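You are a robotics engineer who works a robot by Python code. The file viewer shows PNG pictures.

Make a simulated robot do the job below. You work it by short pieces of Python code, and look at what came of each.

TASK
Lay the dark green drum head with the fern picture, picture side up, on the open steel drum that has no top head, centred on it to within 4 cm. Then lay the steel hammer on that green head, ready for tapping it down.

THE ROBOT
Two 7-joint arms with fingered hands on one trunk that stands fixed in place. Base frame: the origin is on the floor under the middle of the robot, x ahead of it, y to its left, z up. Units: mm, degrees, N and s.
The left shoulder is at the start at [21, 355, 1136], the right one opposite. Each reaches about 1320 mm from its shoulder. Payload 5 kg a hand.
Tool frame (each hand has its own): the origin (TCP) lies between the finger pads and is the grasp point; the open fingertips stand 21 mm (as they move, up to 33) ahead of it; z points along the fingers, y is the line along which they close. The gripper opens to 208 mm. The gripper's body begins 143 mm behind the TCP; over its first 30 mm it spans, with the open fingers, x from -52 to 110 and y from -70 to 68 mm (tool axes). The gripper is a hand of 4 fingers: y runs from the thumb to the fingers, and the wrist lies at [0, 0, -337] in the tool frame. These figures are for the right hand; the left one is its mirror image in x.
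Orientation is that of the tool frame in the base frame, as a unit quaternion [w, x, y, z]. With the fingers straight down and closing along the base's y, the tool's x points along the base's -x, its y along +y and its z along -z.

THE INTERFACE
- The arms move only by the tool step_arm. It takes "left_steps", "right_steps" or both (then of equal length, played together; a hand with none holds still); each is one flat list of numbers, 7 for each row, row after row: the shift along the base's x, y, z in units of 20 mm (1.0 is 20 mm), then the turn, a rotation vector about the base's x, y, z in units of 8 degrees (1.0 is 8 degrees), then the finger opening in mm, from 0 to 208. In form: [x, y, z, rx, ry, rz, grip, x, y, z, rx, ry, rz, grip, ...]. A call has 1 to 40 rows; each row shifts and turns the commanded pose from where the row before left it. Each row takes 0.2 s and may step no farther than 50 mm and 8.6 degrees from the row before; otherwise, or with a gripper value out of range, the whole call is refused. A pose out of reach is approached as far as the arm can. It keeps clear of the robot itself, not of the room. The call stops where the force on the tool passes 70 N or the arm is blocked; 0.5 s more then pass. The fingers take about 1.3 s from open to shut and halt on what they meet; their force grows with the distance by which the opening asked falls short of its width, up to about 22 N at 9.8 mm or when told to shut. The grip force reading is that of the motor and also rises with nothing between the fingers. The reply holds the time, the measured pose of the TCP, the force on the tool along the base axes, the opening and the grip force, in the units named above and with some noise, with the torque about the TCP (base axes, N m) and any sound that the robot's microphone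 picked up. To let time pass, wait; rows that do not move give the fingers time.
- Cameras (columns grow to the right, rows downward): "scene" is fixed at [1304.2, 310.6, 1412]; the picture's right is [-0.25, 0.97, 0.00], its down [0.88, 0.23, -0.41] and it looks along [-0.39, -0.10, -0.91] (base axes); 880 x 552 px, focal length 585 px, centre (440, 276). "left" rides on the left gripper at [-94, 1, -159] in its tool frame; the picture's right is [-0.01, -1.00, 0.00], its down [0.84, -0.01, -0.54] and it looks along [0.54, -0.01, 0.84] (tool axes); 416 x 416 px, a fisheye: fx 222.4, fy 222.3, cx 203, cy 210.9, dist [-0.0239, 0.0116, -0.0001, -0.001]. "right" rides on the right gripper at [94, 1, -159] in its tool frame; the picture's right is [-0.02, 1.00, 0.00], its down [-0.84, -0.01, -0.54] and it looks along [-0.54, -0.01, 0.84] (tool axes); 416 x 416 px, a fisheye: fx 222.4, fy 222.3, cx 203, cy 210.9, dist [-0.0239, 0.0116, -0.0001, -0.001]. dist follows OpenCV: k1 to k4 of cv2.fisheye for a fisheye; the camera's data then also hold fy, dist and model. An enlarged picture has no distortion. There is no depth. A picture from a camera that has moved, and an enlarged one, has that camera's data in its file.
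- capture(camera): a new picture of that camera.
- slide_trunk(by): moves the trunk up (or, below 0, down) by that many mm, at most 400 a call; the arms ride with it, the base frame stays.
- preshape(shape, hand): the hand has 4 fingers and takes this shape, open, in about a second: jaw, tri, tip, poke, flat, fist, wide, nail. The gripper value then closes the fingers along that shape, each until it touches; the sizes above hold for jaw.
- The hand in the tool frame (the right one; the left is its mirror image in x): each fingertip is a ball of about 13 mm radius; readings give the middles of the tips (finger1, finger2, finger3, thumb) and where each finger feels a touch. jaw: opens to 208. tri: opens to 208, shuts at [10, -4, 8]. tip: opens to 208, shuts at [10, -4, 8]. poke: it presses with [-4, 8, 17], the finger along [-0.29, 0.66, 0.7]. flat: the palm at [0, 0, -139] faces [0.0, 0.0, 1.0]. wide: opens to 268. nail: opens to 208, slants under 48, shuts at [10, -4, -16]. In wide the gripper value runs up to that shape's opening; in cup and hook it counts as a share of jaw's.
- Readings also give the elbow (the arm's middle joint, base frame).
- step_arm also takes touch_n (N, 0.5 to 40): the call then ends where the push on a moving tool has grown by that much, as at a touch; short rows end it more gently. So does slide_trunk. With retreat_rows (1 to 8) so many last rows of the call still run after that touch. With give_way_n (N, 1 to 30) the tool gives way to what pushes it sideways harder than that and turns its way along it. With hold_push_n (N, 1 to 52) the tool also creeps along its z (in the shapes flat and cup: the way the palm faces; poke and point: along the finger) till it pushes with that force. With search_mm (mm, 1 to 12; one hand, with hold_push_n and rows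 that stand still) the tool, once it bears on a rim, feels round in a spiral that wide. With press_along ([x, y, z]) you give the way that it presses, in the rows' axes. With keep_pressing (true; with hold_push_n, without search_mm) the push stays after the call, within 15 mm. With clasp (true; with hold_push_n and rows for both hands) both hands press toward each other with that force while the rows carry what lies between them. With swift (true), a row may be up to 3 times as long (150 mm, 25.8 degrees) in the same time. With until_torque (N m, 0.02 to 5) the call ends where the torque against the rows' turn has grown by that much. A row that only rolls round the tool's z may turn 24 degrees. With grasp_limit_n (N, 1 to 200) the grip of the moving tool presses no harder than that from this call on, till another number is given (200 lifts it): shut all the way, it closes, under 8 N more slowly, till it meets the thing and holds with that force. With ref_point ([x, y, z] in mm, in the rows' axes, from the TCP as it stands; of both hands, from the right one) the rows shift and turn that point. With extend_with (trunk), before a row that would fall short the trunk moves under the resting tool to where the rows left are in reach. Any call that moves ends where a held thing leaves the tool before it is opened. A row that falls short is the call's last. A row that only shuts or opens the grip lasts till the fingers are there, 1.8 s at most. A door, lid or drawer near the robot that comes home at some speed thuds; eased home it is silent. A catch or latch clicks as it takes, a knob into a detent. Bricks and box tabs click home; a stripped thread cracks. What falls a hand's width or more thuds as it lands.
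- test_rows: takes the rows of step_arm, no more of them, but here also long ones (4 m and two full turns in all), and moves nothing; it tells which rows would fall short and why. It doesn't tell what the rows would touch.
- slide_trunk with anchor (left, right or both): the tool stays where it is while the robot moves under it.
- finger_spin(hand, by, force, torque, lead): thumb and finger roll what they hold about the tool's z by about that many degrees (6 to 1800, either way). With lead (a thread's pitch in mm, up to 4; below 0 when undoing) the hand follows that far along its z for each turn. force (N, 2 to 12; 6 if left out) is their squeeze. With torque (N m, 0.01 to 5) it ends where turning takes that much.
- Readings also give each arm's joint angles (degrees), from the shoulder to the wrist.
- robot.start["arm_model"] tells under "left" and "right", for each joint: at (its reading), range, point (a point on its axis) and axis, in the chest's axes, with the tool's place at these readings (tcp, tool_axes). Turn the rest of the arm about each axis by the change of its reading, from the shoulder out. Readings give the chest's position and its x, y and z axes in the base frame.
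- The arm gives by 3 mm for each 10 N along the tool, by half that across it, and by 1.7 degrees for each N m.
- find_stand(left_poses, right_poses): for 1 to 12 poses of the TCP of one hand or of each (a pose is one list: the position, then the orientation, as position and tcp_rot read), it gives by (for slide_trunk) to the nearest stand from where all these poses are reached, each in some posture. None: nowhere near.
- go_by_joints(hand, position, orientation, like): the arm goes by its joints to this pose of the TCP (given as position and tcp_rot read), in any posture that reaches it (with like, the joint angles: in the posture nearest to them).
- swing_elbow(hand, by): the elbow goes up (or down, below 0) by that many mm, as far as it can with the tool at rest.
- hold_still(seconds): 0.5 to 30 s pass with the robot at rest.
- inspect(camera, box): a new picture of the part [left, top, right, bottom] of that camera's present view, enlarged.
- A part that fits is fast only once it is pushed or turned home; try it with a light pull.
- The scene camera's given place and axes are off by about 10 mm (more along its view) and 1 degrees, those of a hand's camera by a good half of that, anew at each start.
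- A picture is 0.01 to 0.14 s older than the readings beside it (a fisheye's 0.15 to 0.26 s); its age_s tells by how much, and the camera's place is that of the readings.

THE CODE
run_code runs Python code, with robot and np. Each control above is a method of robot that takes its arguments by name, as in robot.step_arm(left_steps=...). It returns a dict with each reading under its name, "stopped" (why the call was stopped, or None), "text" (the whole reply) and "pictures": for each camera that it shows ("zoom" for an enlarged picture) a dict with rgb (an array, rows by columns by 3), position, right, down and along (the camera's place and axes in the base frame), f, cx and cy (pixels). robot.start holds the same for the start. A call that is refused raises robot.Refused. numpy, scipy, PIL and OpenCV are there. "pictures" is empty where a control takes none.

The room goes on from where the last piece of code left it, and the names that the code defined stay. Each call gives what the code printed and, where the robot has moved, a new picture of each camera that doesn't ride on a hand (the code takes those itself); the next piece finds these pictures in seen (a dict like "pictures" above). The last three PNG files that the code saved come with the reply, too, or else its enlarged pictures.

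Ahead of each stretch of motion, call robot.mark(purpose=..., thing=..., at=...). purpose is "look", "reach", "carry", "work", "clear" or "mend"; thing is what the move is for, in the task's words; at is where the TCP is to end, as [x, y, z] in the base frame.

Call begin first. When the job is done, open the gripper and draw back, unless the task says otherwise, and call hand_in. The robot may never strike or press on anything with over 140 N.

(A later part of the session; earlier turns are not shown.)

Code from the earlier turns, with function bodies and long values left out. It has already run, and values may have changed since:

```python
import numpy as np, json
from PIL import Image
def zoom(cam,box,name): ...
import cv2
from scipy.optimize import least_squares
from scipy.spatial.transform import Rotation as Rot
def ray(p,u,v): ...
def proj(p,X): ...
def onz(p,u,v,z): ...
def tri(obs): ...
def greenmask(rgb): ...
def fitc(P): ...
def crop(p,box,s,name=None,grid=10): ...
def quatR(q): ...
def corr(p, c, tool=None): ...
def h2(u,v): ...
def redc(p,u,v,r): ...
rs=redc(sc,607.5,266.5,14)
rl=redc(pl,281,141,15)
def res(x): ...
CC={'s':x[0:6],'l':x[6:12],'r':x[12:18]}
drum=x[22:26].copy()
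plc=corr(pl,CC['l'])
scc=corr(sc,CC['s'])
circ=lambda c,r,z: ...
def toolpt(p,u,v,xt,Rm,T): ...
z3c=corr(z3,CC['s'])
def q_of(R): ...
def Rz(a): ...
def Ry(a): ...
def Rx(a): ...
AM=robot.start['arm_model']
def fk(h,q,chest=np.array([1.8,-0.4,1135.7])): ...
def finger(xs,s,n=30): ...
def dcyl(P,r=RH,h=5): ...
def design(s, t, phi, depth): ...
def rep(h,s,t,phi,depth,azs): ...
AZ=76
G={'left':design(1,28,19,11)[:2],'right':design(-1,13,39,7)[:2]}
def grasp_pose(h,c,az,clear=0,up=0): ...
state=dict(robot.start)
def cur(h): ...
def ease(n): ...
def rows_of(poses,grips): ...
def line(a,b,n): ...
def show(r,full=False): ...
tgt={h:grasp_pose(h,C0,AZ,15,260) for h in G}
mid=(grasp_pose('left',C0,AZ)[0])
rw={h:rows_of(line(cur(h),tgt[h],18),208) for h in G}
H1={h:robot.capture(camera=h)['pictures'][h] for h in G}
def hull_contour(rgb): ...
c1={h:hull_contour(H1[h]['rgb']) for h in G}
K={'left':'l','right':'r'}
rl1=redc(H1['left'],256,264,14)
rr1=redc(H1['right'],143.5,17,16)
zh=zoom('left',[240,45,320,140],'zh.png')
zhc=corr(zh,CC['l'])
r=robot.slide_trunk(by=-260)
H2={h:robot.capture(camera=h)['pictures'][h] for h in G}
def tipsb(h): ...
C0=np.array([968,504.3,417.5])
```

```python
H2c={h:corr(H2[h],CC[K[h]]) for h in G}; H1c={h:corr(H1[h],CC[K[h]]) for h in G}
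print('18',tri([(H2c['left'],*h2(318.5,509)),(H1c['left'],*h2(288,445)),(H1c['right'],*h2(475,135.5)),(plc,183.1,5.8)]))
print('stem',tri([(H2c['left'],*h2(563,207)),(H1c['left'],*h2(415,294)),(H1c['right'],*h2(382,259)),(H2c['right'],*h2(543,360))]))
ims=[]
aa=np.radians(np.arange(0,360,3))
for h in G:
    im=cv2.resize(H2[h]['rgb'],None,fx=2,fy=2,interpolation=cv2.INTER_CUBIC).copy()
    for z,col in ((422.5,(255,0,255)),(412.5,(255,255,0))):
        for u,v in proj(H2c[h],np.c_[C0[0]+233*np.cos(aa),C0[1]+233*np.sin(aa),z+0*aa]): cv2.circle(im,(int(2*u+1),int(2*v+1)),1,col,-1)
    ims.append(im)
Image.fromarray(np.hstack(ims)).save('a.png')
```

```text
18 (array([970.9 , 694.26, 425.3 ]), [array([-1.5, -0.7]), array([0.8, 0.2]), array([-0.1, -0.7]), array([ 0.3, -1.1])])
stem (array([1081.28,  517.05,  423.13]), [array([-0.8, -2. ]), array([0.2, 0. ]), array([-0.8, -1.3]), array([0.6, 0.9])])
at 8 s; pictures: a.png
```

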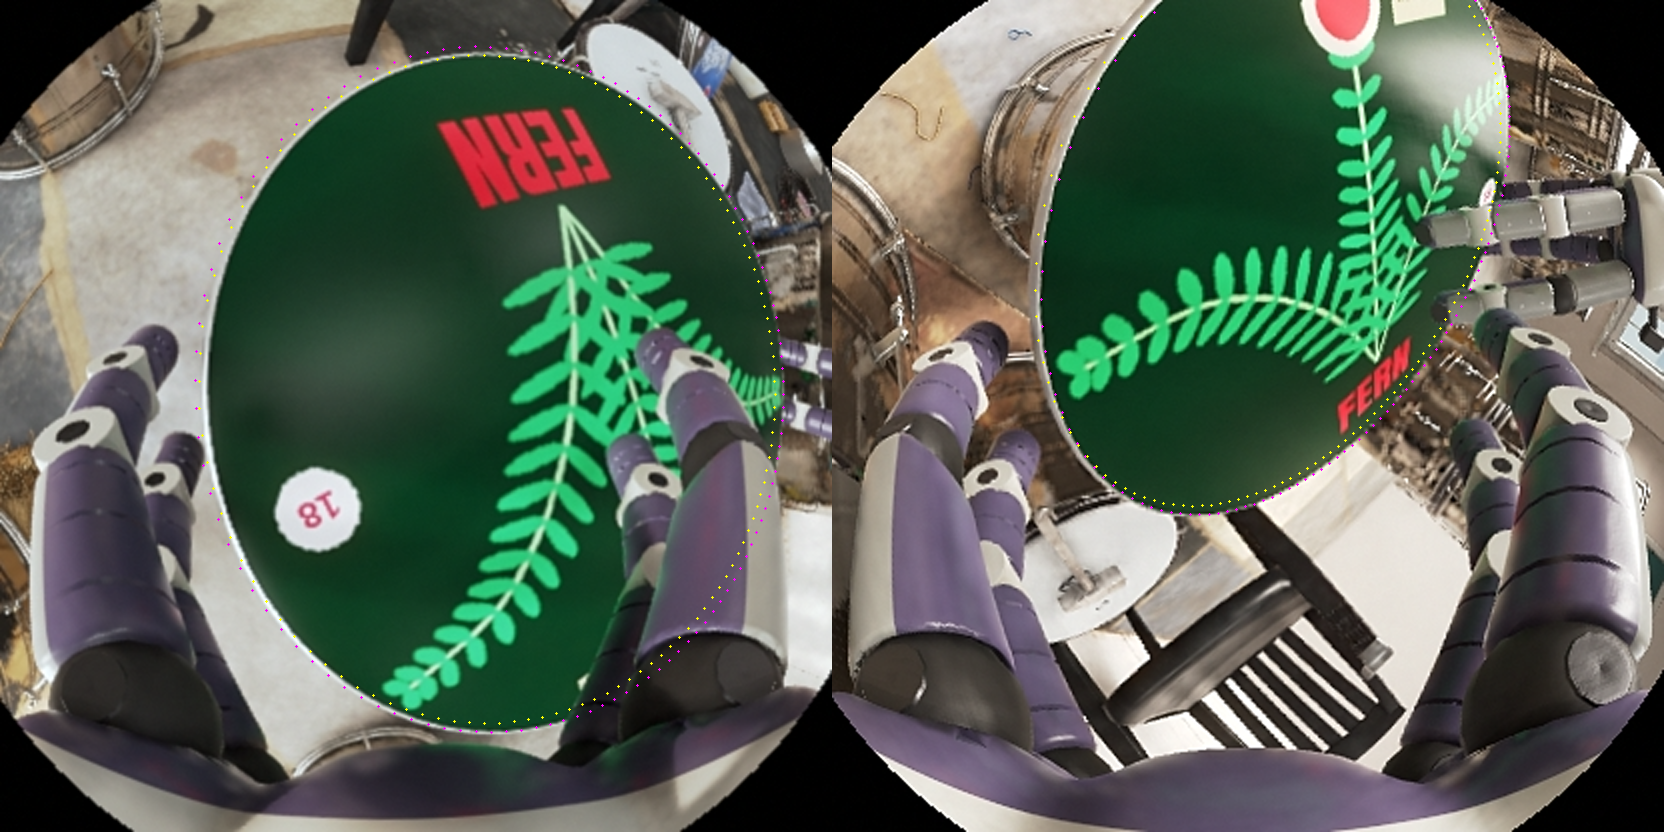

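```python
C0=np.array([967.3,504,418.0])
robot.mark(purpose='reach',thing='dark green drum head with the fern picture',at=[float(v) for v in grasp_pose('left',C0,AZ)[0]])
rw={h:rows_of(line(cur(h),grasp_pose(h,C0,AZ,2,0),3),208) for h in G}
r=robot.step_arm(left_steps=rw['left'],right_steps=rw['right']); show(r)
still=[0,0,0,0,0,0,208]
ref=[float(v) for v in C0-cur('right')[0]]
r=robot.step_arm(left_steps=still*7,right_steps=still*7,hold_push_n=11,clasp=True,ref_point=ref); show(r,True)
H3={h:robot.capture(camera=h)['pictures'][h] for h in G}
Image.fromarray(np.hstack([cv2.resize(H3[h]['rgb'],None,fx=2,fy=2,interpolation=cv2.INTER_CUBIC) for h in G])).save('a.png')
for h in G:
    t=tipsb(h)-C0; print(h,np.c_[t,np.hypot(t[:,0],t[:,1])])
```

```text
stopped None t 9.3
left [998.0, 633.5, 433.0] F [-1.0, 0.4, 0.8] T [0.03, 0.03, -0.05] w 208.0 gf 0.1 elbow [402.5, 696.3, 725.2] q [70.0, 45.0, -51.2, 47.0, -89.5, 69.7, -113.2]
right [923.3, 351.7, 481.1] F [0.1, 0.4, 0.2] T [0.01, -0.02, 0.01] w 208.2 gf 0.0 elbow [472.1, -167.5, 664.6] q [67.4, -18.9, -47.5, 48.2, 37.2, -62.0, -25.8]
chest [30.5, 0.6, 876.6]
stopped stopped in row 6 (right hand): the arm was blocked (upper arm on the robot's body); the commanded pose is now the measured one t 10.9
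left [994.4, 627.8, 434.3] F [1.6, 6.5, -1.5] T [-0.02, 0.04, -0.05] w 208.1 gf 0.0 elbow [393.7, 697.7, 722.8] q [69.5, 45.6, -51.2, 48.9, -89.6, 69.5, -112.0]
right [928.2, 356.2, 475.0] F [-1.8, -6.2, -1.2] T [-0.23, 0.05, -0.01] w 208.3 gf 0.0 elbow [474.8, -154.4, 673.3] q [68.6, -20.2, -47.5, 44.9, 37.2, -61.5, -26.4]
chest [30.5, 0.6, 876.6]
time_s: 10.9
left_position: [994.4, 627.8, 434.3]
left_tcp_rot: [0.226, 0.117, 0.95, -0.181]
left_contact_force: [1.6, 6.5, -1.5]
left_mean force: [0.75, 3.59, -0.98]
left_ft_torque: [-0.02, 0.04, -0.05]
left_width: 208.1
left_gripper_force: 0.0
left_shape: jaw
left_fingertips: [[-28.6, 117.0, 9.0], [28.7, 116.5, 7.9], [29.0, -117.5, 7.6], [-29.1, -117.0, 8.1]]
left_touch: [[-28.5, 104.8, 3.9], [27.6, 98.6, -29.5], -, -]
left_joint angles: [69.5, 45.6, -51.2, 48.9, -89.6, 69.5, -112.0]
left_elbow: [393.7, 697.7, 722.8]
right_position: [928.2, 356.2, 475.0]
right_tcp_rot: [0.162, 0.13, 0.931, 0.299]
right_contact_force: [-1.8, -6.2, -1.2]
right_mean force: [-0.34, -3.47, -0.62]
right_ft_torque: [-0.23, 0.05, -0.01]
right_width: 208.3
right_gripper_force: 0.0
right_shape: jaw
right_fingertips: [[28.6, 116.0, 8.5], [-28.4, 116.5, 8.8], [-29.5, -116.6, 8.9], [28.9, -115.8, 9.5]]
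right_touch: [-, -, [-27.2, -104.6, 2.4], [28.0, -103.2, -10.9]]
right_joint angles: [68.6, -20.2, -47.5, 44.9, 37.2, -61.5, -26.4]
right_elbow: [474.8, -154.4, 673.3]
left joints allow a turn about the tool's z of: [60.0, -280.0]
right joints allow a turn about the tool's z of: [0.0, -160.0]
the right upper arm leant on something, up to 75 N
trunk travel left (down, up): [-254.0, 367.0]
chest position: [30.5, 0.6, 876.6]
chest axes: [[0.9931, 0.0, -0.1176], [0.0, 1.0, 0.0], [0.1176, 0.0, 0.9931]]
hardest press of base, trunk or arm so far: 72 N
stops so far: 1
stopped in row 6 (right hand): the arm was blocked (upper arm on the robot's body); the commanded pose is now the measured one
left [[ 91.06 222.34 -11.75 240.27]
 [ 40.6  230.37 -37.72 233.93]
 [-30.93  18.27  30.49  35.93]
 [ 19.99  10.37  57.33  22.51]]
right [[ -45.15  -42.4   113.58   61.94]
 [   7.11  -61.19  126.42   61.6 ]
 [ -25.71 -245.02  -13.11  246.36]
 [ -78.72 -224.27  -26.17  237.68]]
at 11 s; hardest press of base, trunk or arm so far: 72 N; pictures: scene, a.png
```

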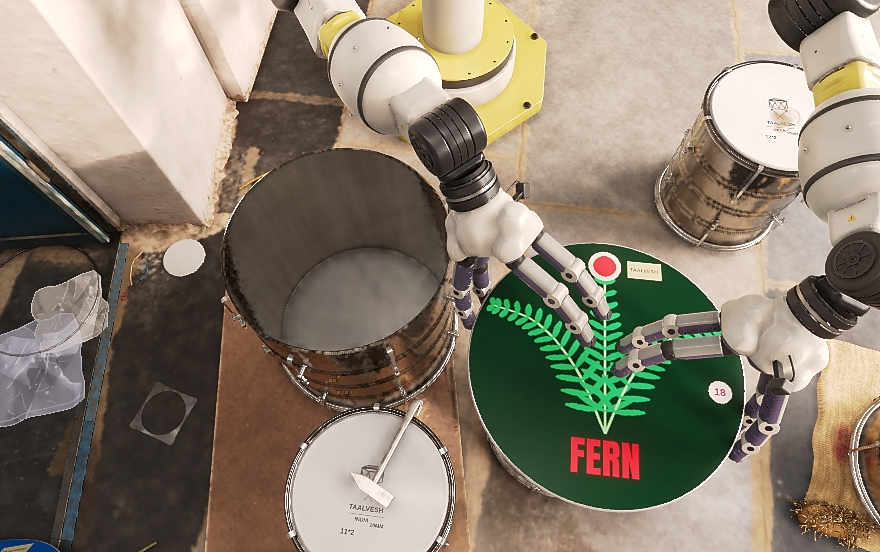

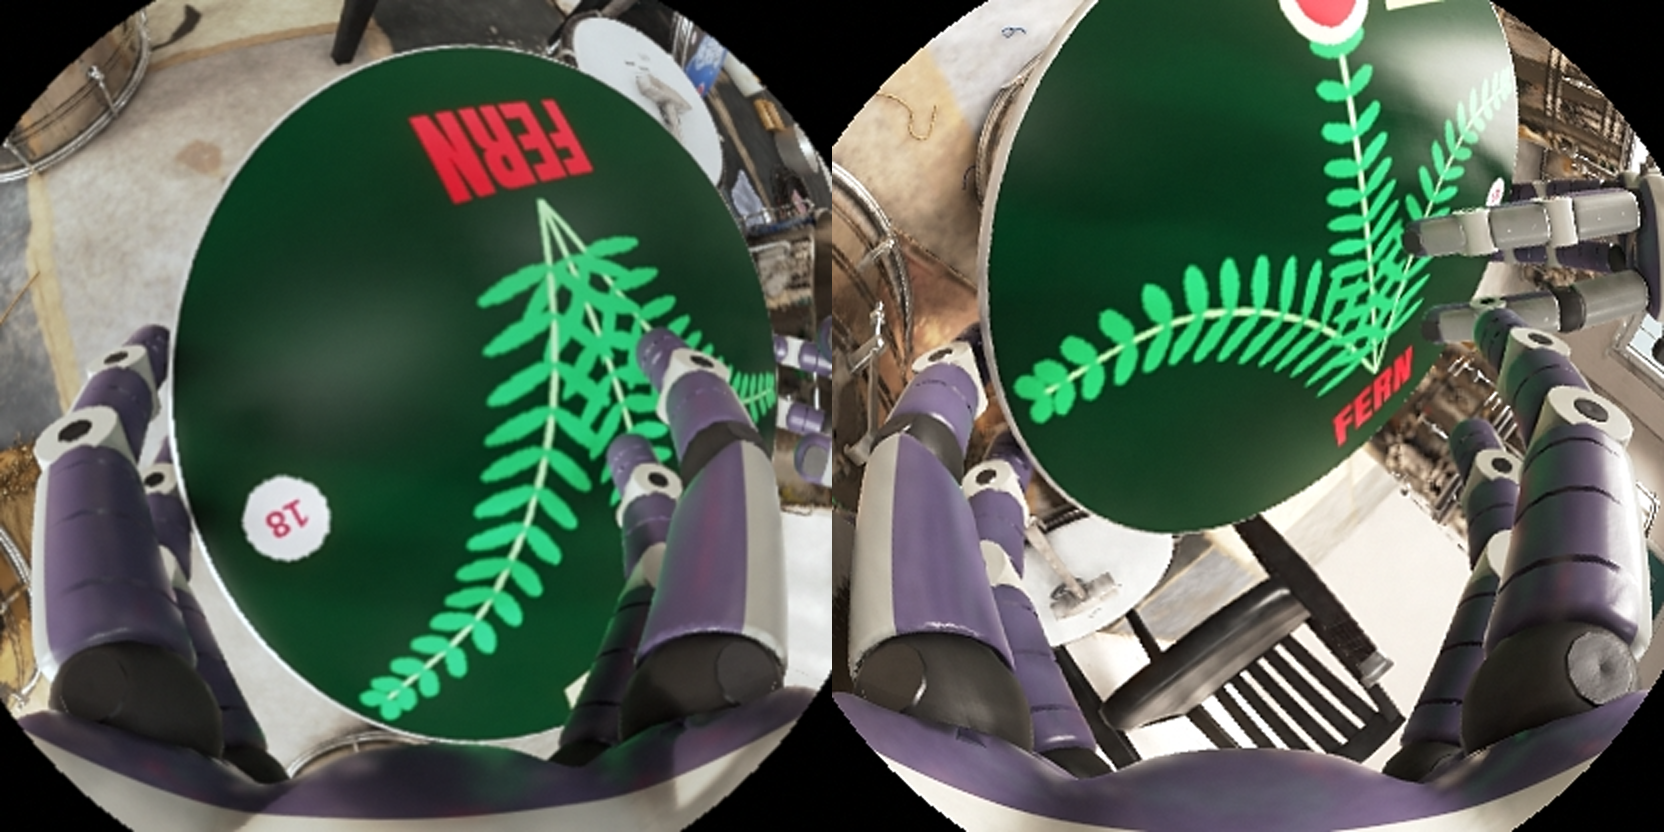

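```python
def fk2(h,q,st=None):
    st=st or state
    m=AM[h]; Rr=np.eye(3); t=np.zeros(3); P=[]
    for i in range(7):
        p=np.array(m['point'][i]); ax=np.array(m['axis'][i]); ax=ax/np.linalg.norm(ax)
        P.append(Rr@p+t)
        Ri=Rot.from_rotvec(ax*np.radians(q[i]-m['at'][i])).as_matrix()
        t=t+Rr@(p-Ri@p); Rr=Rr@Ri
    tcp=Rr@np.array(m['tcp'])+t; A=Rr@np.array(m['tool_axes']).T
    Cx=np.array(st['chest axes']).T; ch=np.array(st['chest position'])
    return Cx@tcp+ch, Rot.from_matrix(Cx@A), np.array(P)@Cx.T+ch
def ik(h,pose,q0,q3=None,st=None):
    def f(q):
        p,Rr,_=fk2(h,q,st)
        return np.r_[p-pose[0],300*(Rr*pose[1].inv()).as_rotvec(),(q[2]-q3) if q3 is not None else 0,1e-3*(q-np.array(q0))]
    s=least_squares(f,np.array(q0,float)); return s.x,fk2(h,s.x,st)[2],np.abs(s.fun[:6]).max()
def walld(p): # distance in plan to the right wall
    a=np.array([695,-536.]);b=np.array([300,-635.]);d=b-a;u=np.clip((p[:2]-a)@d/(d@d),0,1); return min(np.linalg.norm(p[:2]-a-u*d),np.linalg.norm(p[:2]-[252,-585]))
print(fk2('right',state['right_joint angles'])[0],cur('right')[0])
q=state['right_joint angles']
for q3 in (-47.5,-60,-75,-90,-105,-120):
    q,P,e=ik('right',cur('right'),q,q3); print(q3,q.round(),P[3].round(),round(e,2))
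Cn=np.array([966.,499.,418.])
rel={h:(Rz(-(AZ-90)).apply(cur(h)[0]-Cn),Rz(-(AZ-90))*cur(h)[1]) for h in G}
def held(h,c,az): return Rz(az-90).apply(rel[h][0])+c, Rz(az-90)*rel[h][1]
for q3 in (-40,-60,-80):
  q=state['right_joint angles']; print('q3',q3)
  for u,z in ((0,418),(0,510),(.25,510),(.5,510),(.75,510),(1,510),(1,446)):
    c=np.r_[Cn[:2]+(drum[:2]-Cn[:2])*u,z]; az=AZ+(118-AZ)*u
    q,P,e=ik('right',held('right',c,az),q,q3); print(u,z,q.round(),P[3].round(),round(e,2),round(walld(P[3])))
```

```text
[929.77 355.98 475.41] [928.2 356.2 475. ]
-47.5 [ 68. -20. -48.  45.  37. -62. -26.] [ 475. -154.  673.] 0.0
-60 [ 73. -17. -60.  45.  48. -58. -21.] [ 496. -177.  699.] 0.0
-75 [ 79. -14. -75.  45.  62. -52. -16.] [ 516. -194.  739.] 0.0
-90 [ 86. -13. -90.  45.  76. -45. -13.] [ 529. -200.  785.] 0.0
-105 [  93.  -14. -105.   45.   91.  -38.  -11.] [ 534. -194.  832.] 0.0
-120 [  99.  -17. -120.   45.  110.  -31.  -14.] [ 529. -176.  877.] 0.0
q3 -40
0 418 [ 66. -23. -40.  45.  30. -64. -30.] [ 461. -137.  662.] 0.0 443
0 510 [ 71. -22. -40.  49.  33. -70. -27.] [ 480. -141.  700.] 0.0 436
0.25 510 [ 68.  -8. -40.  63.  47. -77. -39.] [ 503. -261.  656.] 0.0 313
0.5 510 [ 68.   4. -40.  67.  63. -81. -53.] [ 512. -367.  655.] 0.0 209
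0.75 510 [ 70.  13. -40.  65.  76. -87. -70.] [ 512. -446.  675.] 0.0 131
1 510 [ 73.  19. -40.  57.  85. -95. -88.] [ 512. -495.  705.] 0.0 84
1 446 [ 70.  18. -40.  55.  83. -92. -91.] [ 502. -490.  677.] 0.0 92
q3 -60
0 418 [ 73. -17. -60.  45.  48. -58. -21.] [ 496. -177.  699.] 0.0 397
0 510 [ 79. -16. -60.  49.  52. -63. -18.] [ 514. -184.  745.] 0.0 385
0.25 510 [ 77.  -0. -60.  63.  65. -66. -32.] [ 536. -321.  719.] 0.0 247
0.5 510 [ 77.  12. -60.  67.  80. -69. -49.] [ 533. -426.  723.] 0.0 146
0.75 510 [ 79.  20. -60.  65.  93. -76. -69.] [ 522. -497.  738.] 0.0 80
1 510 [ 81.  24. -60.  57. 102. -85. -88.] [ 514. -535.  759.] 0.0 45
1 446 [ 77.  24. -60.  55. 100. -83. -92.] [ 508. -529.  728.] 0.0 52
q3 -80
0 418 [ 82. -14. -80.  45.  66. -50. -15.] [ 522. -198.  754.] 0.0 370
0 510 [ 88. -13. -80.  49.  71. -54. -12.] [ 535. -207.  808.] 0.0 358
0.25 510 [ 88.   4. -80.  63.  82. -55. -28.] [ 556. -351.  800.] 0.0 213
0.5 510 [ 88.  15. -80.  67.  97. -58. -49.] [ 546. -454.  803.] 0.0 115
0.75 510 [ 88.  23. -80.  65. 110. -65. -71.] [ 529. -521.  810.] 0.0 54
1 510 [ 89.  27. -80.  57. 118. -77. -91.] [ 517. -555.  818.] 0.0 25
1 446 [ 85.  26. -80.  55. 117. -74. -94.] [ 515. -548.  786.] 0.0 32
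at 11 s; hardest press of base, trunk or arm so far: 72 N; pictures: none, as the robot has not moved
```

```python
for a3,ah in (((523,416),(594,792)),((337,433),(788,627))):
    X,e=tri([(z3c,*a3),(zhc,*h2(*ah))]); d=X[:2]-drum[:2]; print(X,e,np.hypot(*d),np.degrees(np.arctan2(d[1],d[0])))
def chest(dz):
    z=876.6+dz; u=(1136-z)/259.4; pt=np.radians(0.2+6.55*u)
    return {'chest position':[1.8+28.7*u,0.6,z],'chest axes':[[np.cos(pt),0,-np.sin(pt)],[0,1,0],[np.sin(pt),0,np.cos(pt)]]}
for h in G: print(h,Rz(-(AZ-90)).apply(tipsb(h)-Cn))
for dz in (0,100,160):
 for az1 in (116,120):
  for q3 in (-47.5,-30):
    q=state['right_joint angles']; o=[]
    for u,z in ((.5,510),(.75,510),(.9,510),(1,510),(1,446)):
        c=np.r_[Cn[:2]+(drum[:2]-Cn[:2])*u,z]; az=AZ+(az1-AZ)*u
        q,P,e=ik('right',held('right',c,az),q,q3,chest(dz)); o.append((round(walld(P[3])),round(q[3])))
    print(dz,az1,q3,o,q.round(),P[3].round(),round(e,1))
q=state['left_joint angles']
for u,z in ((0,510),(.25,510),(.5,510),(.75,510),(1,510),(1,446)):
    c=np.r_[Cn[:2]+(drum[:2]-Cn[:2])*u,z]; az=AZ+(120-AZ)*u
    q,P,e=ik('left',held('left',c,az),q,-51.2,chest(100)); print(u,q.round(),P[3].round(),round(e,1))
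```

```text
[1027.79  130.5   411.25] [array([-0. ,  3.3]), array([1.9, 2.2])] 222.83036587606796 40.793595347846214
[1083.76  -31.73  411.09] [array([-0.1,  2.7]), array([1.4, 1.6])] 225.28797820444964 -4.235960365840103
left [[ 34.62 242.93 -11.75]
 [-16.28 238.52 -37.72]
 [-34.38  15.41  30.49]
 [ 16.94  20.06  57.33]]
right [[ -33.5   -46.9   113.58]
 [  21.76  -52.48  126.42]
 [  34.38 -238.79  -13.11]
 [ -22.08 -231.49  -26.17]]
0 116 -47.5 [(179, 69), (103, 67), (72, 63), (56, 60), (64, 58)] [ 71.  22. -48.  58.  89. -87. -88.] [ 496. -520.  688.] 0.0
0 116 -30 [(250, 69), (163, 67), (124, 63), (104, 60), (111, 58)] [ 66.  16. -30.  58.  74. -96. -89.] [ 492. -473.  645.] 0.0
0 120 -47.5 [(184, 66), (115, 62), (90, 57), (79, 53), (86, 51)] [ 73.  19. -48.  51.  89. -90. -94.] [ 511. -493.  703.] 0.0
0 120 -30 [(251, 66), (171, 62), (137, 57), (121, 53), (127, 51)] [ 69.  13. -30.  51.  73. -98. -96.] [ 507. -452.  667.] 0.0
100 116 -47.5 [(199, 63), (125, 61), (95, 57), (81, 54), (96, 50)] [ 65.  19. -48.  50.  87. -83. -96.] [ 481. -491.  757.] 0.0
100 116 -30 [(265, 63), (181, 61), (144, 57), (124, 54), (136, 50)] [ 60.  13. -30.  50.  71. -91. -98.] [ 473. -452.  723.] 0.0
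100 120 -47.5 [(205, 60), (139, 56), (115, 51), (106, 46), (122, 41)] [  68.   15.  -48.   41.   87.  -86. -103.] [ 499. -459.  778.] 0.0
100 120 -30 [(266, 60), (189, 56), (157, 51), (142, 46), (154, 41)] [  64.   10.  -30.   41.   71.  -92. -105.] [ 493. -427.  751.] 0.0
160 116 -47.5 [(216, 58), (143, 56), (115, 52), (102, 48), (123, 41)] [  63.   15.  -48.   41.   86.  -80. -103.] [ 477. -464.  807.] 0.0
160 116 -30 [(275, 58), (195, 56), (159, 52), (141, 48), (156, 41)] [  59.   11.  -30.   41.   70.  -87. -104.] [ 469. -432.  781.] 0.0
160 120 -47.5 [(222, 55), (158, 51), (137, 44), (130, 38), (157, 30)] [  67.   11.  -48.   30.   86.  -83. -111.] [ 498. -423.  836.] 0.0
160 120 -30 [(277, 55), (204, 51), (174, 44), (160, 38), (179, 30)] [  64.    7.  -30.   30.   69.  -88. -112.] [ 493. -402.  820.] 0.0
0 [  68.   44.  -51.   45.  -90.   70. -114.] [398. 687. 823.] 0.0
0.25 [  58.   50.  -51.   78. -104.   62.  -76.] [333. 730. 789.] 0.0
0.5 [  53.   47.  -51.   97. -125.   66.  -43.] [332. 711. 752.] 0.0
0.75 [  50.   36.  -51.  107. -144.   81.  -19.] [364. 629. 690.] 0.0
1 [  46.   17.  -51.  107. -163.   98.   -6.] [385. 477. 619.] 0.0
1 [  41.   17.  -51.  104. -167.   92.   -7.] [354. 473. 590.] 0.0
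at 11 s; hardest press of base, trunk or arm so far: 72 N; pictures: none, as the robot has not moved
```

```python
AZ1=119
robot.mark(purpose='carry',thing='dark green drum head with the fern picture',at=[float(v) for v in held('left',np.r_[drum[:2],446],AZ1)[0]])
steps=[(-1.5,-5,0),(-1.5,-5,1),(-1.5,-5,4),(-1,-4,8),(0,-1,7),(0,0,0),(0,0,0)]
rows=[]
for s_ in steps: rows+=[s_[0]/20,s_[1]/20,s_[2]/20,0,0,0,208]
ref=[float(v) for v in Cn-cur('right')[0]]
r=robot.step_arm(left_steps=rows,right_steps=rows,hold_push_n=12,clasp=True,ref_point=ref); show(r,True)
def look(name='a.png'):
    H={h:robot.capture(camera=h)['pictures'][h] for h in G}
    Image.fromarray(np.hstack([cv2.resize(H[h]['rgb'],None,fx=2,fy=2,interpolation=cv2.INTER_CUBIC) for h in G])).save(name)
    return {h:corr(H[h],CC[K[h]]) for h in G}
H4=look()
```

```text
stopped None t 12.8
left [988.8, 604.1, 454.7] F [1.9, 11.4, -1.7] T [0.11, 0.02, -0.12] w 208.0 gf 0.1 elbow [387.0, 709.7, 725.1] q [69.3, 47.3, -51.7, 55.0, -90.5, 69.5, -106.9]
right [925.5, 339.7, 495.3] F [-2.1, -11.6, 0.1] T [-0.53, 0.1, -0.09] w 208.3 gf 0.0 elbow [478.5, -168.9, 668.7] q [68.4, -18.3, -47.4, 49.8, 36.9, -65.3, -24.9]
chest [30.5, 0.6, 876.6]
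time_s: 12.8
left_position: [988.8, 604.1, 454.7]
left_tcp_rot: [0.226, 0.116, 0.951, -0.178]
left_contact_force: [1.9, 11.4, -1.7]
left_mean force: [2.24, 9.99, -1.16]
left_ft_torque: [0.11, 0.02, -0.12]
left_width: 208.0
left_gripper_force: 0.1
left_shape: jaw
left_fingertips: [[-29.6, 119.1, 8.1], [28.1, 119.0, 8.3], [29.0, -117.5, 7.6], [-29.1, -117.0, 8.1]]
left_touch: [[-27.5, 105.7, 2.6], [29.4, 100.2, -31.2], -, -]
left_joint angles: [69.3, 47.3, -51.7, 55.0, -90.5, 69.5, -106.9]
left_elbow: [387.0, 709.7, 725.1]
right_position: [925.5, 339.7, 495.3]
right_tcp_rot: [0.161, 0.13, 0.933, 0.293]
right_contact_force: [-2.1, -11.6, 0.1]
right_mean force: [-2.39, -10.04, -1.45]
right_ft_torque: [-0.53, 0.1, -0.09]
right_width: 208.3
right_gripper_force: 0.0
right_shape: jaw
right_fingertips: [[28.6, 116.0, 8.5], [-28.4, 116.5, 8.8], [-28.6, -119.3, 7.5], [28.7, -117.3, 7.9]]
right_touch: [-, -, [-27.2, -107.2, 0.4], [28.5, -104.5, -13.2]]
right_joint angles: [68.4, -18.3, -47.4, 49.8, 36.9, -65.3, -24.9]
right_elbow: [478.5, -168.9, 668.7]
left joints allow a turn about the tool's z of: [60.0, -280.0]
right joints allow a turn about the tool's z of: [20.0, -160.0]
the right upper arm leant on something, up to 54 N
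trunk travel left (down, up): [-254.0, 367.0]
chest position: [30.5, 0.6, 876.6]
chest axes: [[0.9931, 0.0, -0.1176], [0.0, 1.0, 0.0], [0.1176, 0.0, 0.9931]]
hardest press of base, trunk or arm so far: 72 N
stops so far: 1
at 13 s; hardest press of base, trunk or arm so far: 72 N; pictures: scene, a.png
```

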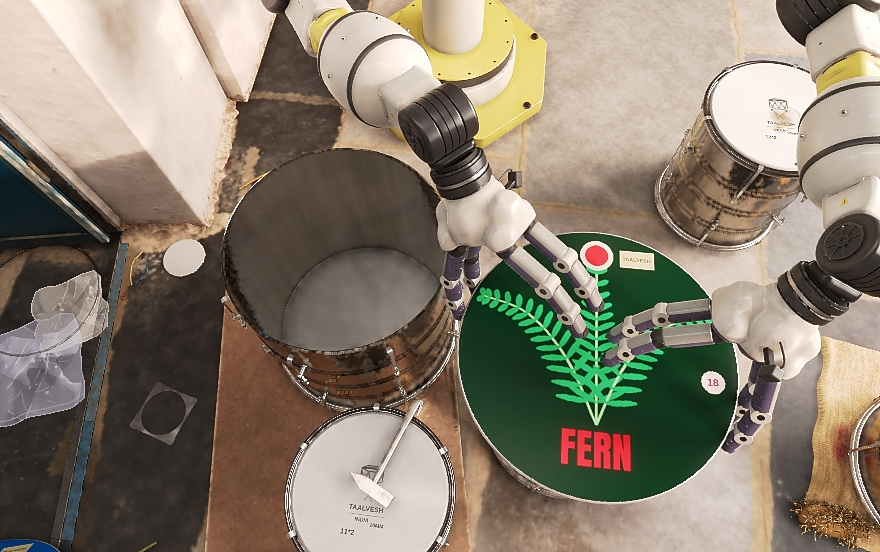

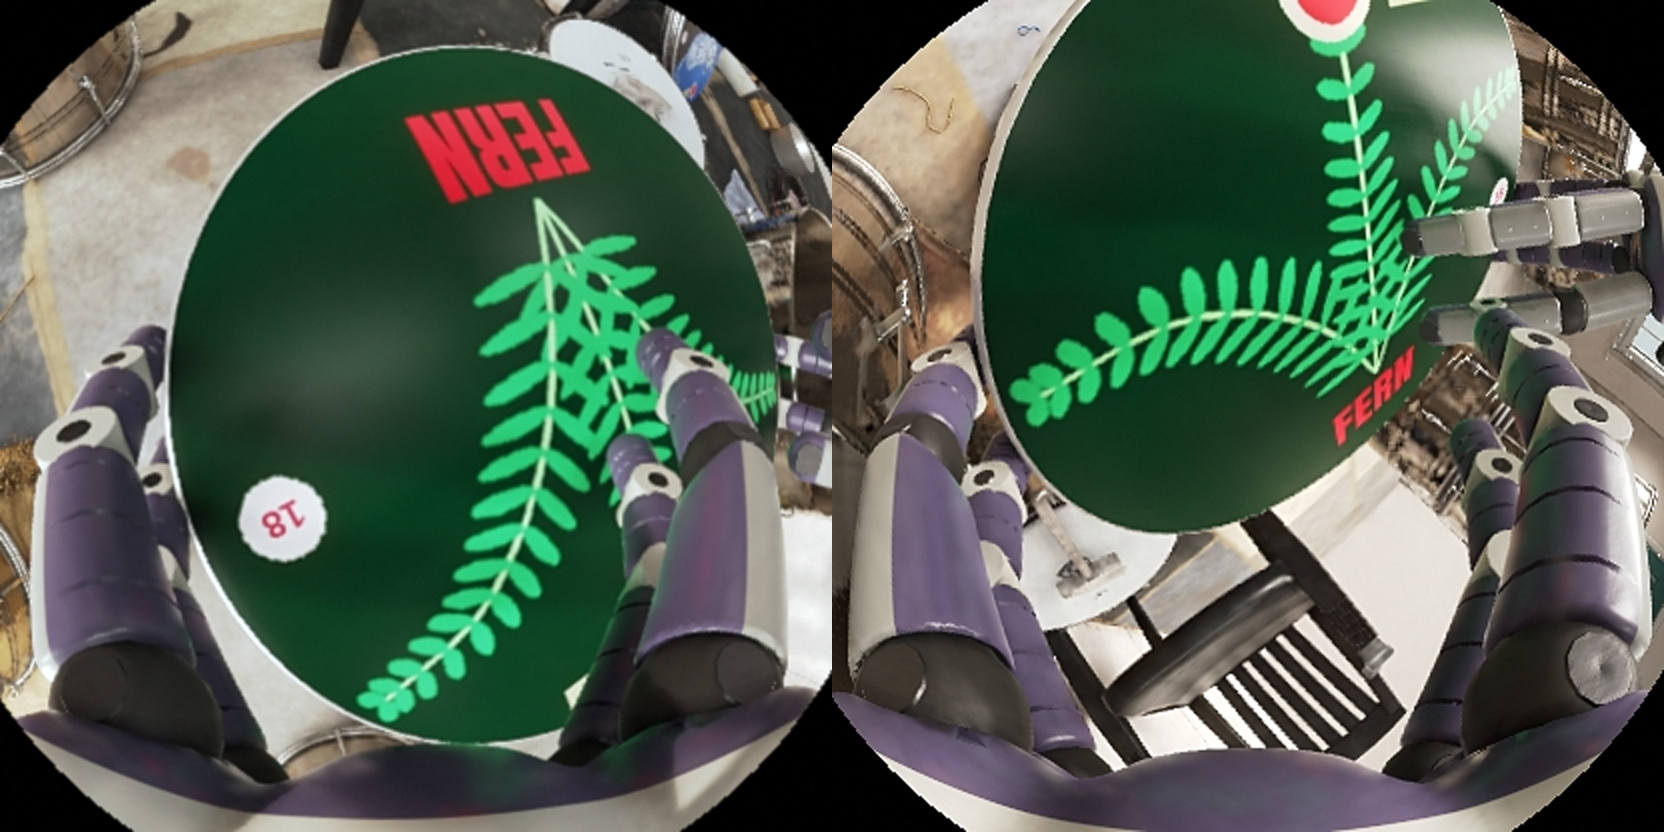

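```python
def fit_head(H,z0):
    cs_={h:hull_contour(H[h]['rgb']) for h in H}
    def f(v):
        o=[]
        for h in H:
            c=cs_[h][::3]; d=ray(H[h],c[:,0],c[:,1]); o_=H[h]['position']; n=np.array([v[3],v[4],1.]); n/=np.linalg.norm(n)
            t=((v[:3]-o_)@n)/(d@n); X=o_+d*t[:,None]; o+=list((np.linalg.norm(X-v[:3],axis=1)-230.5)*200/t)
        return o
    s=least_squares(f,np.r_[z0,0,0],loss='cauchy',f_scale=1.0); return s.x[:3],np.degrees(s.x[3:])
print(fit_head(H2c,[967,504,423])); hc,tilt=fit_head(H4,[961,479,443]); print(hc,tilt)
Cn=np.r_[hc[:2],hc[2]-5]
rel={h:(Rz(-(AZ-90)).apply(cur(h)[0]-Cn),Rz(-(AZ-90))*cur(h)[1]) for h in G}
for h in G: print(h,Rz(-(AZ-90)).apply(tipsb(h)-Cn))
def segwall(P): return min(walld(P[3]+(P[5]-P[3])*u) for u in np.linspace(0,1,11))
for az1 in (104,110,116,119):
  for q3 in (-30,-15):
    q=state['right_joint angles']; o=[]
    for u,z in ((.5,510),(.75,510),(1,510),(1,446)):
        c=np.r_[Cn[:2]+(drum[:2]-Cn[:2])*u,z]; az=AZ+(az1-AZ)*u
        q,P,e=ik('right',held('right',c,az),q,q3); o.append((round(segwall(P)),round(q[1]),round(q[5])))
    print(az1,q3,o,q.round(),P[3].round())
  q=state['left_joint angles']
  for u,z in ((.25,510),(.5,510),(.75,510),(1,510),(1,446)):
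    c=np.r_[Cn[:2]+(drum[:2]-Cn[:2])*u,z]; az=AZ+(az1-AZ)*u
    q,P,e=ik('left',held('left',c,az),q,-51.7)
    if u==1: print('   left',q.round(),P[3].round())
```

```text
(array([964.95, 502.27, 421.37]), array([0.52, 0.18]))
[959.8  477.27 445.43] [ 0.75 -0.32]
left [[ 35.85 243.79 -12.61]
 [-14.78 239.32 -39.91]
 [-32.9   13.47  27.87]
 [ 18.45  18.15  54.67]]
right [[ -31.23  -40.23  110.19]
 [  24.04  -45.7   123.04]
 [  35.29 -236.68  -14.81]
 [ -20.22 -228.76  -26.8 ]]
104 -30 [(250, 0, -88), (150, 11, -91), (69, 21, -93), (77, 21, -90)] [ 58.  21. -30.  76.  72. -90. -71.] [ 447. -519.  597.]
104 -15 [(338, -11, -96), (234, 1, -101), (134, 12, -104), (138, 11, -100)] [  54.   11.  -15.   76.   58. -100.  -76.] [ 443. -446.  560.]
   left [  60.   24.  -52.  109. -143.   93.  -17.] [444. 541. 605.]
   left [  54.   24.  -52.  107. -148.   89.  -19.] [416. 538. 567.]
110 -30 [(249, -1, -88), (156, 10, -92), (87, 19, -96), (94, 18, -93)] [ 61.  18. -30.  68.  73. -93. -80.] [ 469. -496.  618.]
110 -15 [(330, -10, -96), (232, 1, -101), (138, 10, -105), (140, 10, -102)] [  58.   10.  -15.   68.   59. -102.  -84.] [ 466. -432.  587.]
   left [  59.   22.  -52.  110. -147.   98.  -11.] [444. 521. 594.]
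   left [  53.   22.  -52.  109. -152.   94.  -13.] [415. 519. 555.]
116 -30 [(249, -1, -88), (166, 9, -93), (108, 15, -99), (115, 15, -96)] [ 65.  15. -30.  59.  73. -96. -89.] [ 491. -469.  643.]
116 -15 [(325, -10, -95), (233, 0, -101), (145, 8, -107), (148, 8, -103)] [  62.    8.  -15.   59.   58. -103.  -92.] [ 488. -415.  618.]
   left [  58.   19.  -52.  111. -152.  103.   -5.] [445. 497. 582.]
   left [  52.   19.  -52.  110. -157.   99.   -7.] [414. 495. 543.]
119 -30 [(250, -1, -88), (171, 8, -93), (119, 14, -100), (124, 13, -97)] [ 68.  13. -30.  54.  73. -97. -93.] [ 503. -454.  658.]
119 -15 [(322, -10, -95), (234, 0, -101), (151, 7, -107), (153, 7, -104)] [  65.    7.  -15.   54.   58. -104.  -96.] [ 500. -406.  636.]
   left [  57.   18.  -52.  111. -154.  106.   -3.] [446. 484. 577.]
   left [  51.   18.  -52.  110. -159.  101.   -5.] [413. 483. 537.]
at 13 s; hardest press of base, trunk or arm so far: 72 N; pictures: none, as the robot has not moved
```

```python
AZ1=114
def crow(path):
    out=[]
    for a,b in zip(path[:-1],path[1:]):
        d=np.array(b)-np.array(a); out+=[d[0]/20,d[1]/20,d[2]/20,0,0,d[3]/8,208]
    return [float(v) for v in out]
def P_(u,z): return np.r_[Cn[:2]+(drum[:2]-Cn[:2])*u,z,AZ+(AZ1-AZ)*u]
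z0=Cn[2]
path=[P_(0,z0),P_(0,z0+8),P_(0,z0+24),P_(0.003,z0+43),P_(0.015,z0+60),P_(0.045,z0+71),P_(.095,515)]+[P_(u,515) for u in (.155,.215,.275,.335,.395,.45,.495,.52)]
q=state['right_joint angles']
for p in path[::2]:
    q,P,e=ik('right',held('right',p[:3],p[3]),q,-47.4); t=held('right',p[:3],p[3]); tp=t[1].apply(state['right_fingertips'][2:])+t[0]
    print(p,q[1].round(1),round(segwall(P)),(np.hypot(*(tp[:,:2]-drum[:2]).T)-215-13).round(),(tp[:,2]-13-441).round())
rows=crow(path)
ref=[float(v) for v in Cn-cur('right')[0]]
r=robot.step_arm(left_steps=rows,right_steps=rows,hold_push_n=12,clasp=True,ref_point=ref); show(r,True)
H5=look()
```

```text
[959.8  477.27 440.43  76.  ] -18.3 408 [38. 48.] [-28. -40.]
[959.8  477.27 464.43  76.  ] -18.1 406 [38. 48.] [ -4. -16.]
[958.29 469.88 500.43  76.57] -17.0 394 [31. 40.] [32. 20.]
[950.23 430.49 515.    79.61] -12.2 352 [-5. -2.] [46. 34.]
[938.14 371.41 515.    84.17] -5.6 294 [-55. -63.] [46. 34.]
[926.06 312.33 515.    88.73] 0.6 240 [ -96. -120.] [46. 34.]
[914.48 255.71 515.    93.1 ] 6.0 194 [-118. -165.] [46. 34.]
[907.43 221.24 515.    95.76] 9.0 168 [-121. -176.] [46. 34.]
stopped None t 16.1
left [896.7, 353.5, 528.8] F [-0.9, 0.4, 0.0] T [0.12, -0.15, 0.15] w 207.5 gf 0.1 elbow [366.6, 725.8, 721.2] q [67.7, 49.9, -57.6, 100.4, -117.4, 70.0, -39.8]
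right [918.2, 78.0, 572.6] F [-0.5, -0.1, -0.5] T [-0.01, 0.04, 0.02] w 206.9 gf 0.1 elbow [503.5, -373.2, 633.9] q [65.5, 4.6, -36.4, 71.9, 60.1, -83.9, -51.7]
chest [30.4, 0.6, 876.6]
time_s: 16.1
left_position: [896.7, 353.5, 528.8]
left_tcp_rot: [0.256, -0.05, 0.956, -0.137]
left_contact_force: [-0.9, 0.4, 0.0]
left_ft_torque: [0.12, -0.15, 0.15]
left_width: 207.5
left_gripper_force: 0.1
left_shape: jaw
left_fingertips: [[-29.4, 116.4, 8.8], [29.5, 116.7, 8.4], [29.0, -117.5, 7.6], [-29.1, -117.0, 8.1]]
left_joint angles: [67.7, 49.9, -57.6, 100.4, -117.4, 70.0, -39.8]
left_elbow: [366.6, 725.8, 721.2]
right_position: [918.2, 78.0, 572.6]
right_tcp_rot: [0.109, -0.03, 0.938, 0.327]
right_contact_force: [-0.5, -0.1, -0.5]
right_ft_torque: [-0.01, 0.04, 0.02]
right_width: 206.9
right_gripper_force: 0.1
right_shape: jaw
right_fingertips: [[28.6, 116.0, 8.5], [-28.4, 116.5, 8.8], [-29.0, -115.7, 8.5], [28.6, -116.2, 8.1]]
right_joint angles: [65.5, 4.6, -36.4, 71.9, 60.1, -83.9, -51.7]
right_elbow: [503.5, -373.2, 633.9]
left joints allow a turn about the tool's z of: [140.0, -250.0]
right joints allow a turn about the tool's z of: [230.0, -120.0]
trunk travel left (down, up): [-254.0, 367.0]
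chest position: [30.4, 0.6, 876.6]
chest axes: [[0.9931, 0.0002, -0.1174], [-0.0002, 1.0, -0.0001], [0.1174, 0.0001, 0.9931]]
hardest press of base, trunk or arm so far: 72 N
stops so far: 1
at 16 s; hardest press of base, trunk or arm so far: 72 N; pictures: scene, a.png
```

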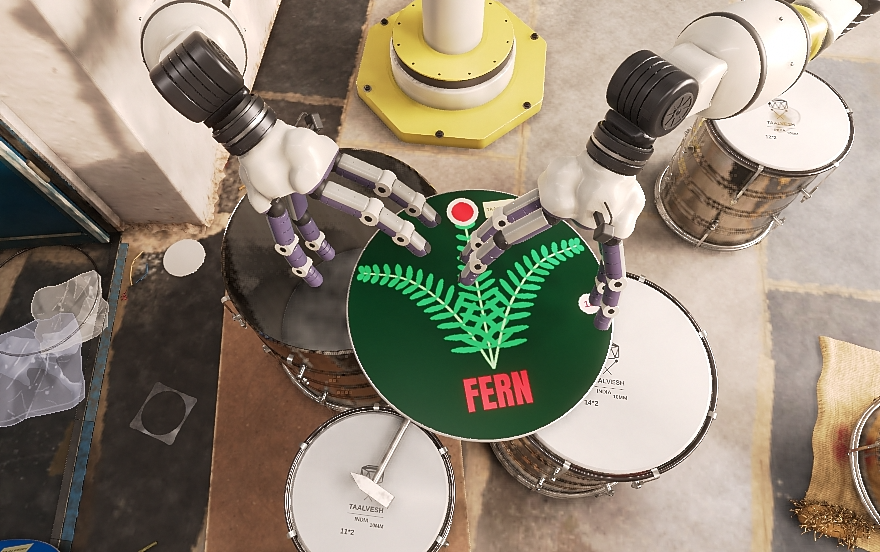

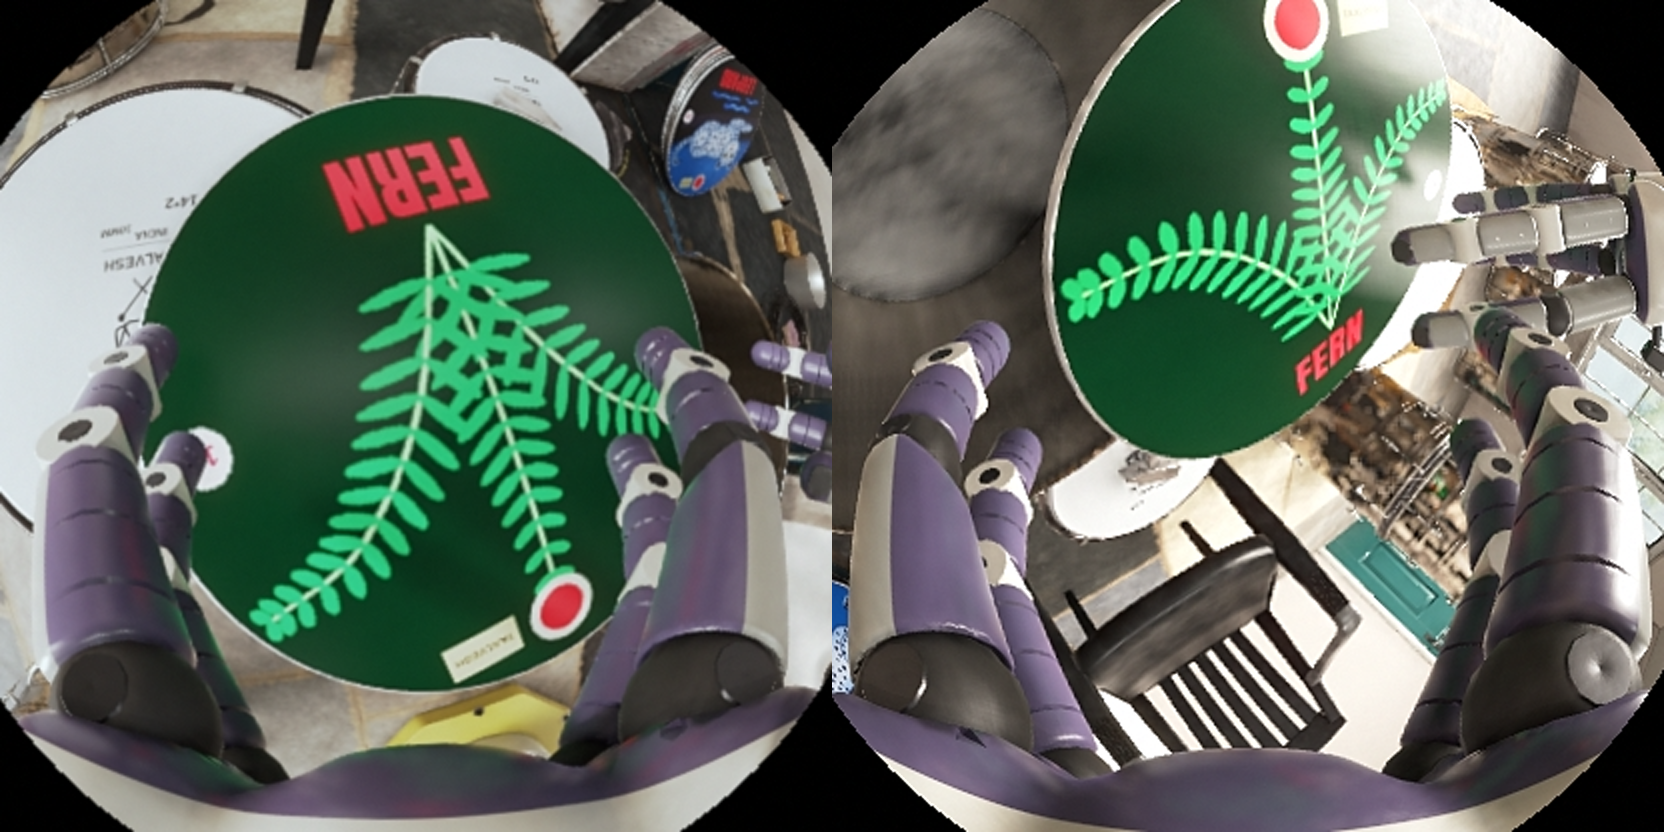

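```python
S5=corr(seen['scene'],CC['s'])
def fit_head2(Hs,z0,rad=230.5):
    cs_=[hull_contour(H['rgb']) for H in Hs]
    def f(v):
        o=[]
        for H,c in zip(Hs,cs_):
            c=c[::3]; d=ray(H,c[:,0],c[:,1]); o_=H['position']; n=np.array([v[3],v[4],1.]); n/=np.linalg.norm(n)
            t=((v[:3]-o_)@n)/(d@n); X=o_+d*t[:,None]; o+=list((np.linalg.norm(X-v[:3],axis=1)-rad)*H['f']/t)
        return o
    s=least_squares(f,np.r_[z0,0,0],loss='cauchy',f_scale=3.0); s=least_squares(f,s.x,loss='cauchy',f_scale=1.0)
    n=np.array([s.x[3],s.x[4],1.]); return s.x[:3],n/np.linalg.norm(n),np.median(np.abs(s.fun))
hc,hn,e=fit_head2([H5['left'],H5['right'],S5],[905,250,445]); print(hc,hn,np.degrees(np.arccos(hn[2])),e)
rd,_=tri([(H5['left'],*redc(H5['left'],281,303,22)),(H5['right'],*redc(H5['right'],232,11,22)),(S5,*redc(S5,462,211,14))])
st,_=tri([(H5['left'],*h2(430,226)),(H5['right'],*h2(1331-832,328)),(S5,494.5,367)])
print(rd,st,'turn',np.degrees(np.arctan2(*(st-rd)[[1,0]]))-np.degrees(np.arctan2(517-480.6,1081.3-783.2)))
P=np.array([(640,277),(690,311),(713,360),(715,405),(695,447),(655,473),(610,481),(570,470)],float)
for z in (400,413): print(fitc(onz(S5,P[:,0],P[:,1],z)))
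s5=zoom('scene',[330,170,730,520],'s5.png')
for h in G: print(h,tipsb(h))
print('expected',[held(h,path[-1][:3],path[-1][3])[0] for h in G],[np.degrees((held(h,path[-1][:3],path[-1][3])[1]*cur(h)[1].inv()).as_rotvec()) for h in G])
```

```text
[915.38 268.48 444.13] [0.01 0.05 1.  ] 3.1769693122843057 0.4690108146668353
[745.73 194.86 450.13] [1021.73  314.33  441.63] turn 16.444262719768346
[960.2 504.7 191.1   1.5]
[964.6 502.1 188.6   1.5]
s5.png (552, 880, 3) {'position': array([1304.2,  310.6, 1412. ]), 'right': array([-0.25,  0.97,  0.  ]), 'down': array([ 0.88,  0.23, -0.41]), 'along': array([-0.39, -0.1 , -0.91]), 'f': 922.9, 'cx': 298.1, 'cy': 167.2, 'age_s': 0.111}
left [[923.57 467.74 502.01]
 [872.47 458.37 474.26]
 [878.45 234.4  542.45]
 [928.89 244.38 569.52]]
right [[877.1  174.67 630.14]
 [932.63 174.4  643.  ]
 [962.8   -7.9  502.37]
 [906.66  -7.68 489.46]]
expected [array([891.84, 350.41, 529.27]), array([921.66,  80.18, 569.87])] [array([ 0.07,  0.32, -0.16]), array([-1.31,  0.  ,  0.1 ])]
at 16 s; hardest press of base, trunk or arm so far: 72 N; pictures: s5.png
```

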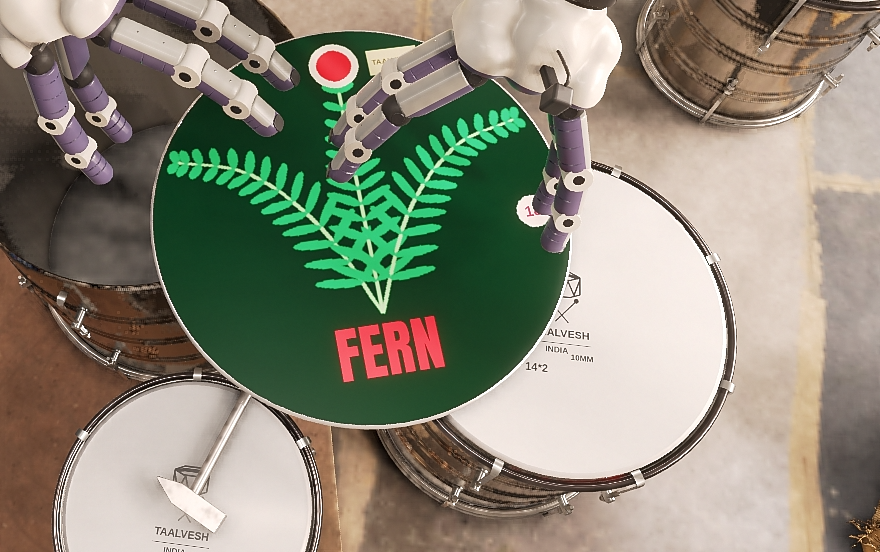

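```python
s5c=corr(s5,CC['s'])
l5=zoom('left',[0,30,170,200],'l5.png'); l5c=corr(l5,CC['l'])
Image.fromarray(l5['rgb']).resize((832,832),Image.LANCZOS).save('l5.png')
s6=zoom('scene',[480,340,700,510],'s6.png'); s6c=corr(s6,CC['s'])
r5=zoom('right',[80,20,200,230],'r5.png')
Image.fromarray(r5['rgb']).resize((832,832),Image.LANCZOS).save('r5.png')
```

```text
l5.png (416, 416, 3) {'position': array([898.8, 407.1, 705.2]), 'right': array([ 0.04, -0.96,  0.29]), 'down': array([-1.  , -0.02,  0.05]), 'along': array([-0.04, -0.3 , -0.95]), 'f': 198.6, 'cx': 425.6, 'cy': 425.6, 'age_s': 0.201}
s6.png (552, 880, 3) {'position': array([1304.2,  310.6, 1412. ]), 'right': array([-0.25,  0.97,  0.  ]), 'down': array([ 0.88,  0.23, -0.41]), 'along': array([-0.39, -0.1 , -0.91]), 'f': 1900.1, 'cx': -47.1, 'cy': -207.8, 'age_s': 0.111}
r5.png (416, 416, 3) {'position': array([796. , -18.6, 673.1]), 'right': array([-0.12,  0.78,  0.61]), 'down': array([ 0.72, -0.36,  0.59]), 'along': array([ 0.68,  0.51, -0.52]), 'f': 274.5, 'cx': 335.0, 'cy': 389.1, 'age_s': 0.217}
at 16 s; hardest press of base, trunk or arm so far: 72 N; pictures: l5.png, s6.png, r5.png
```

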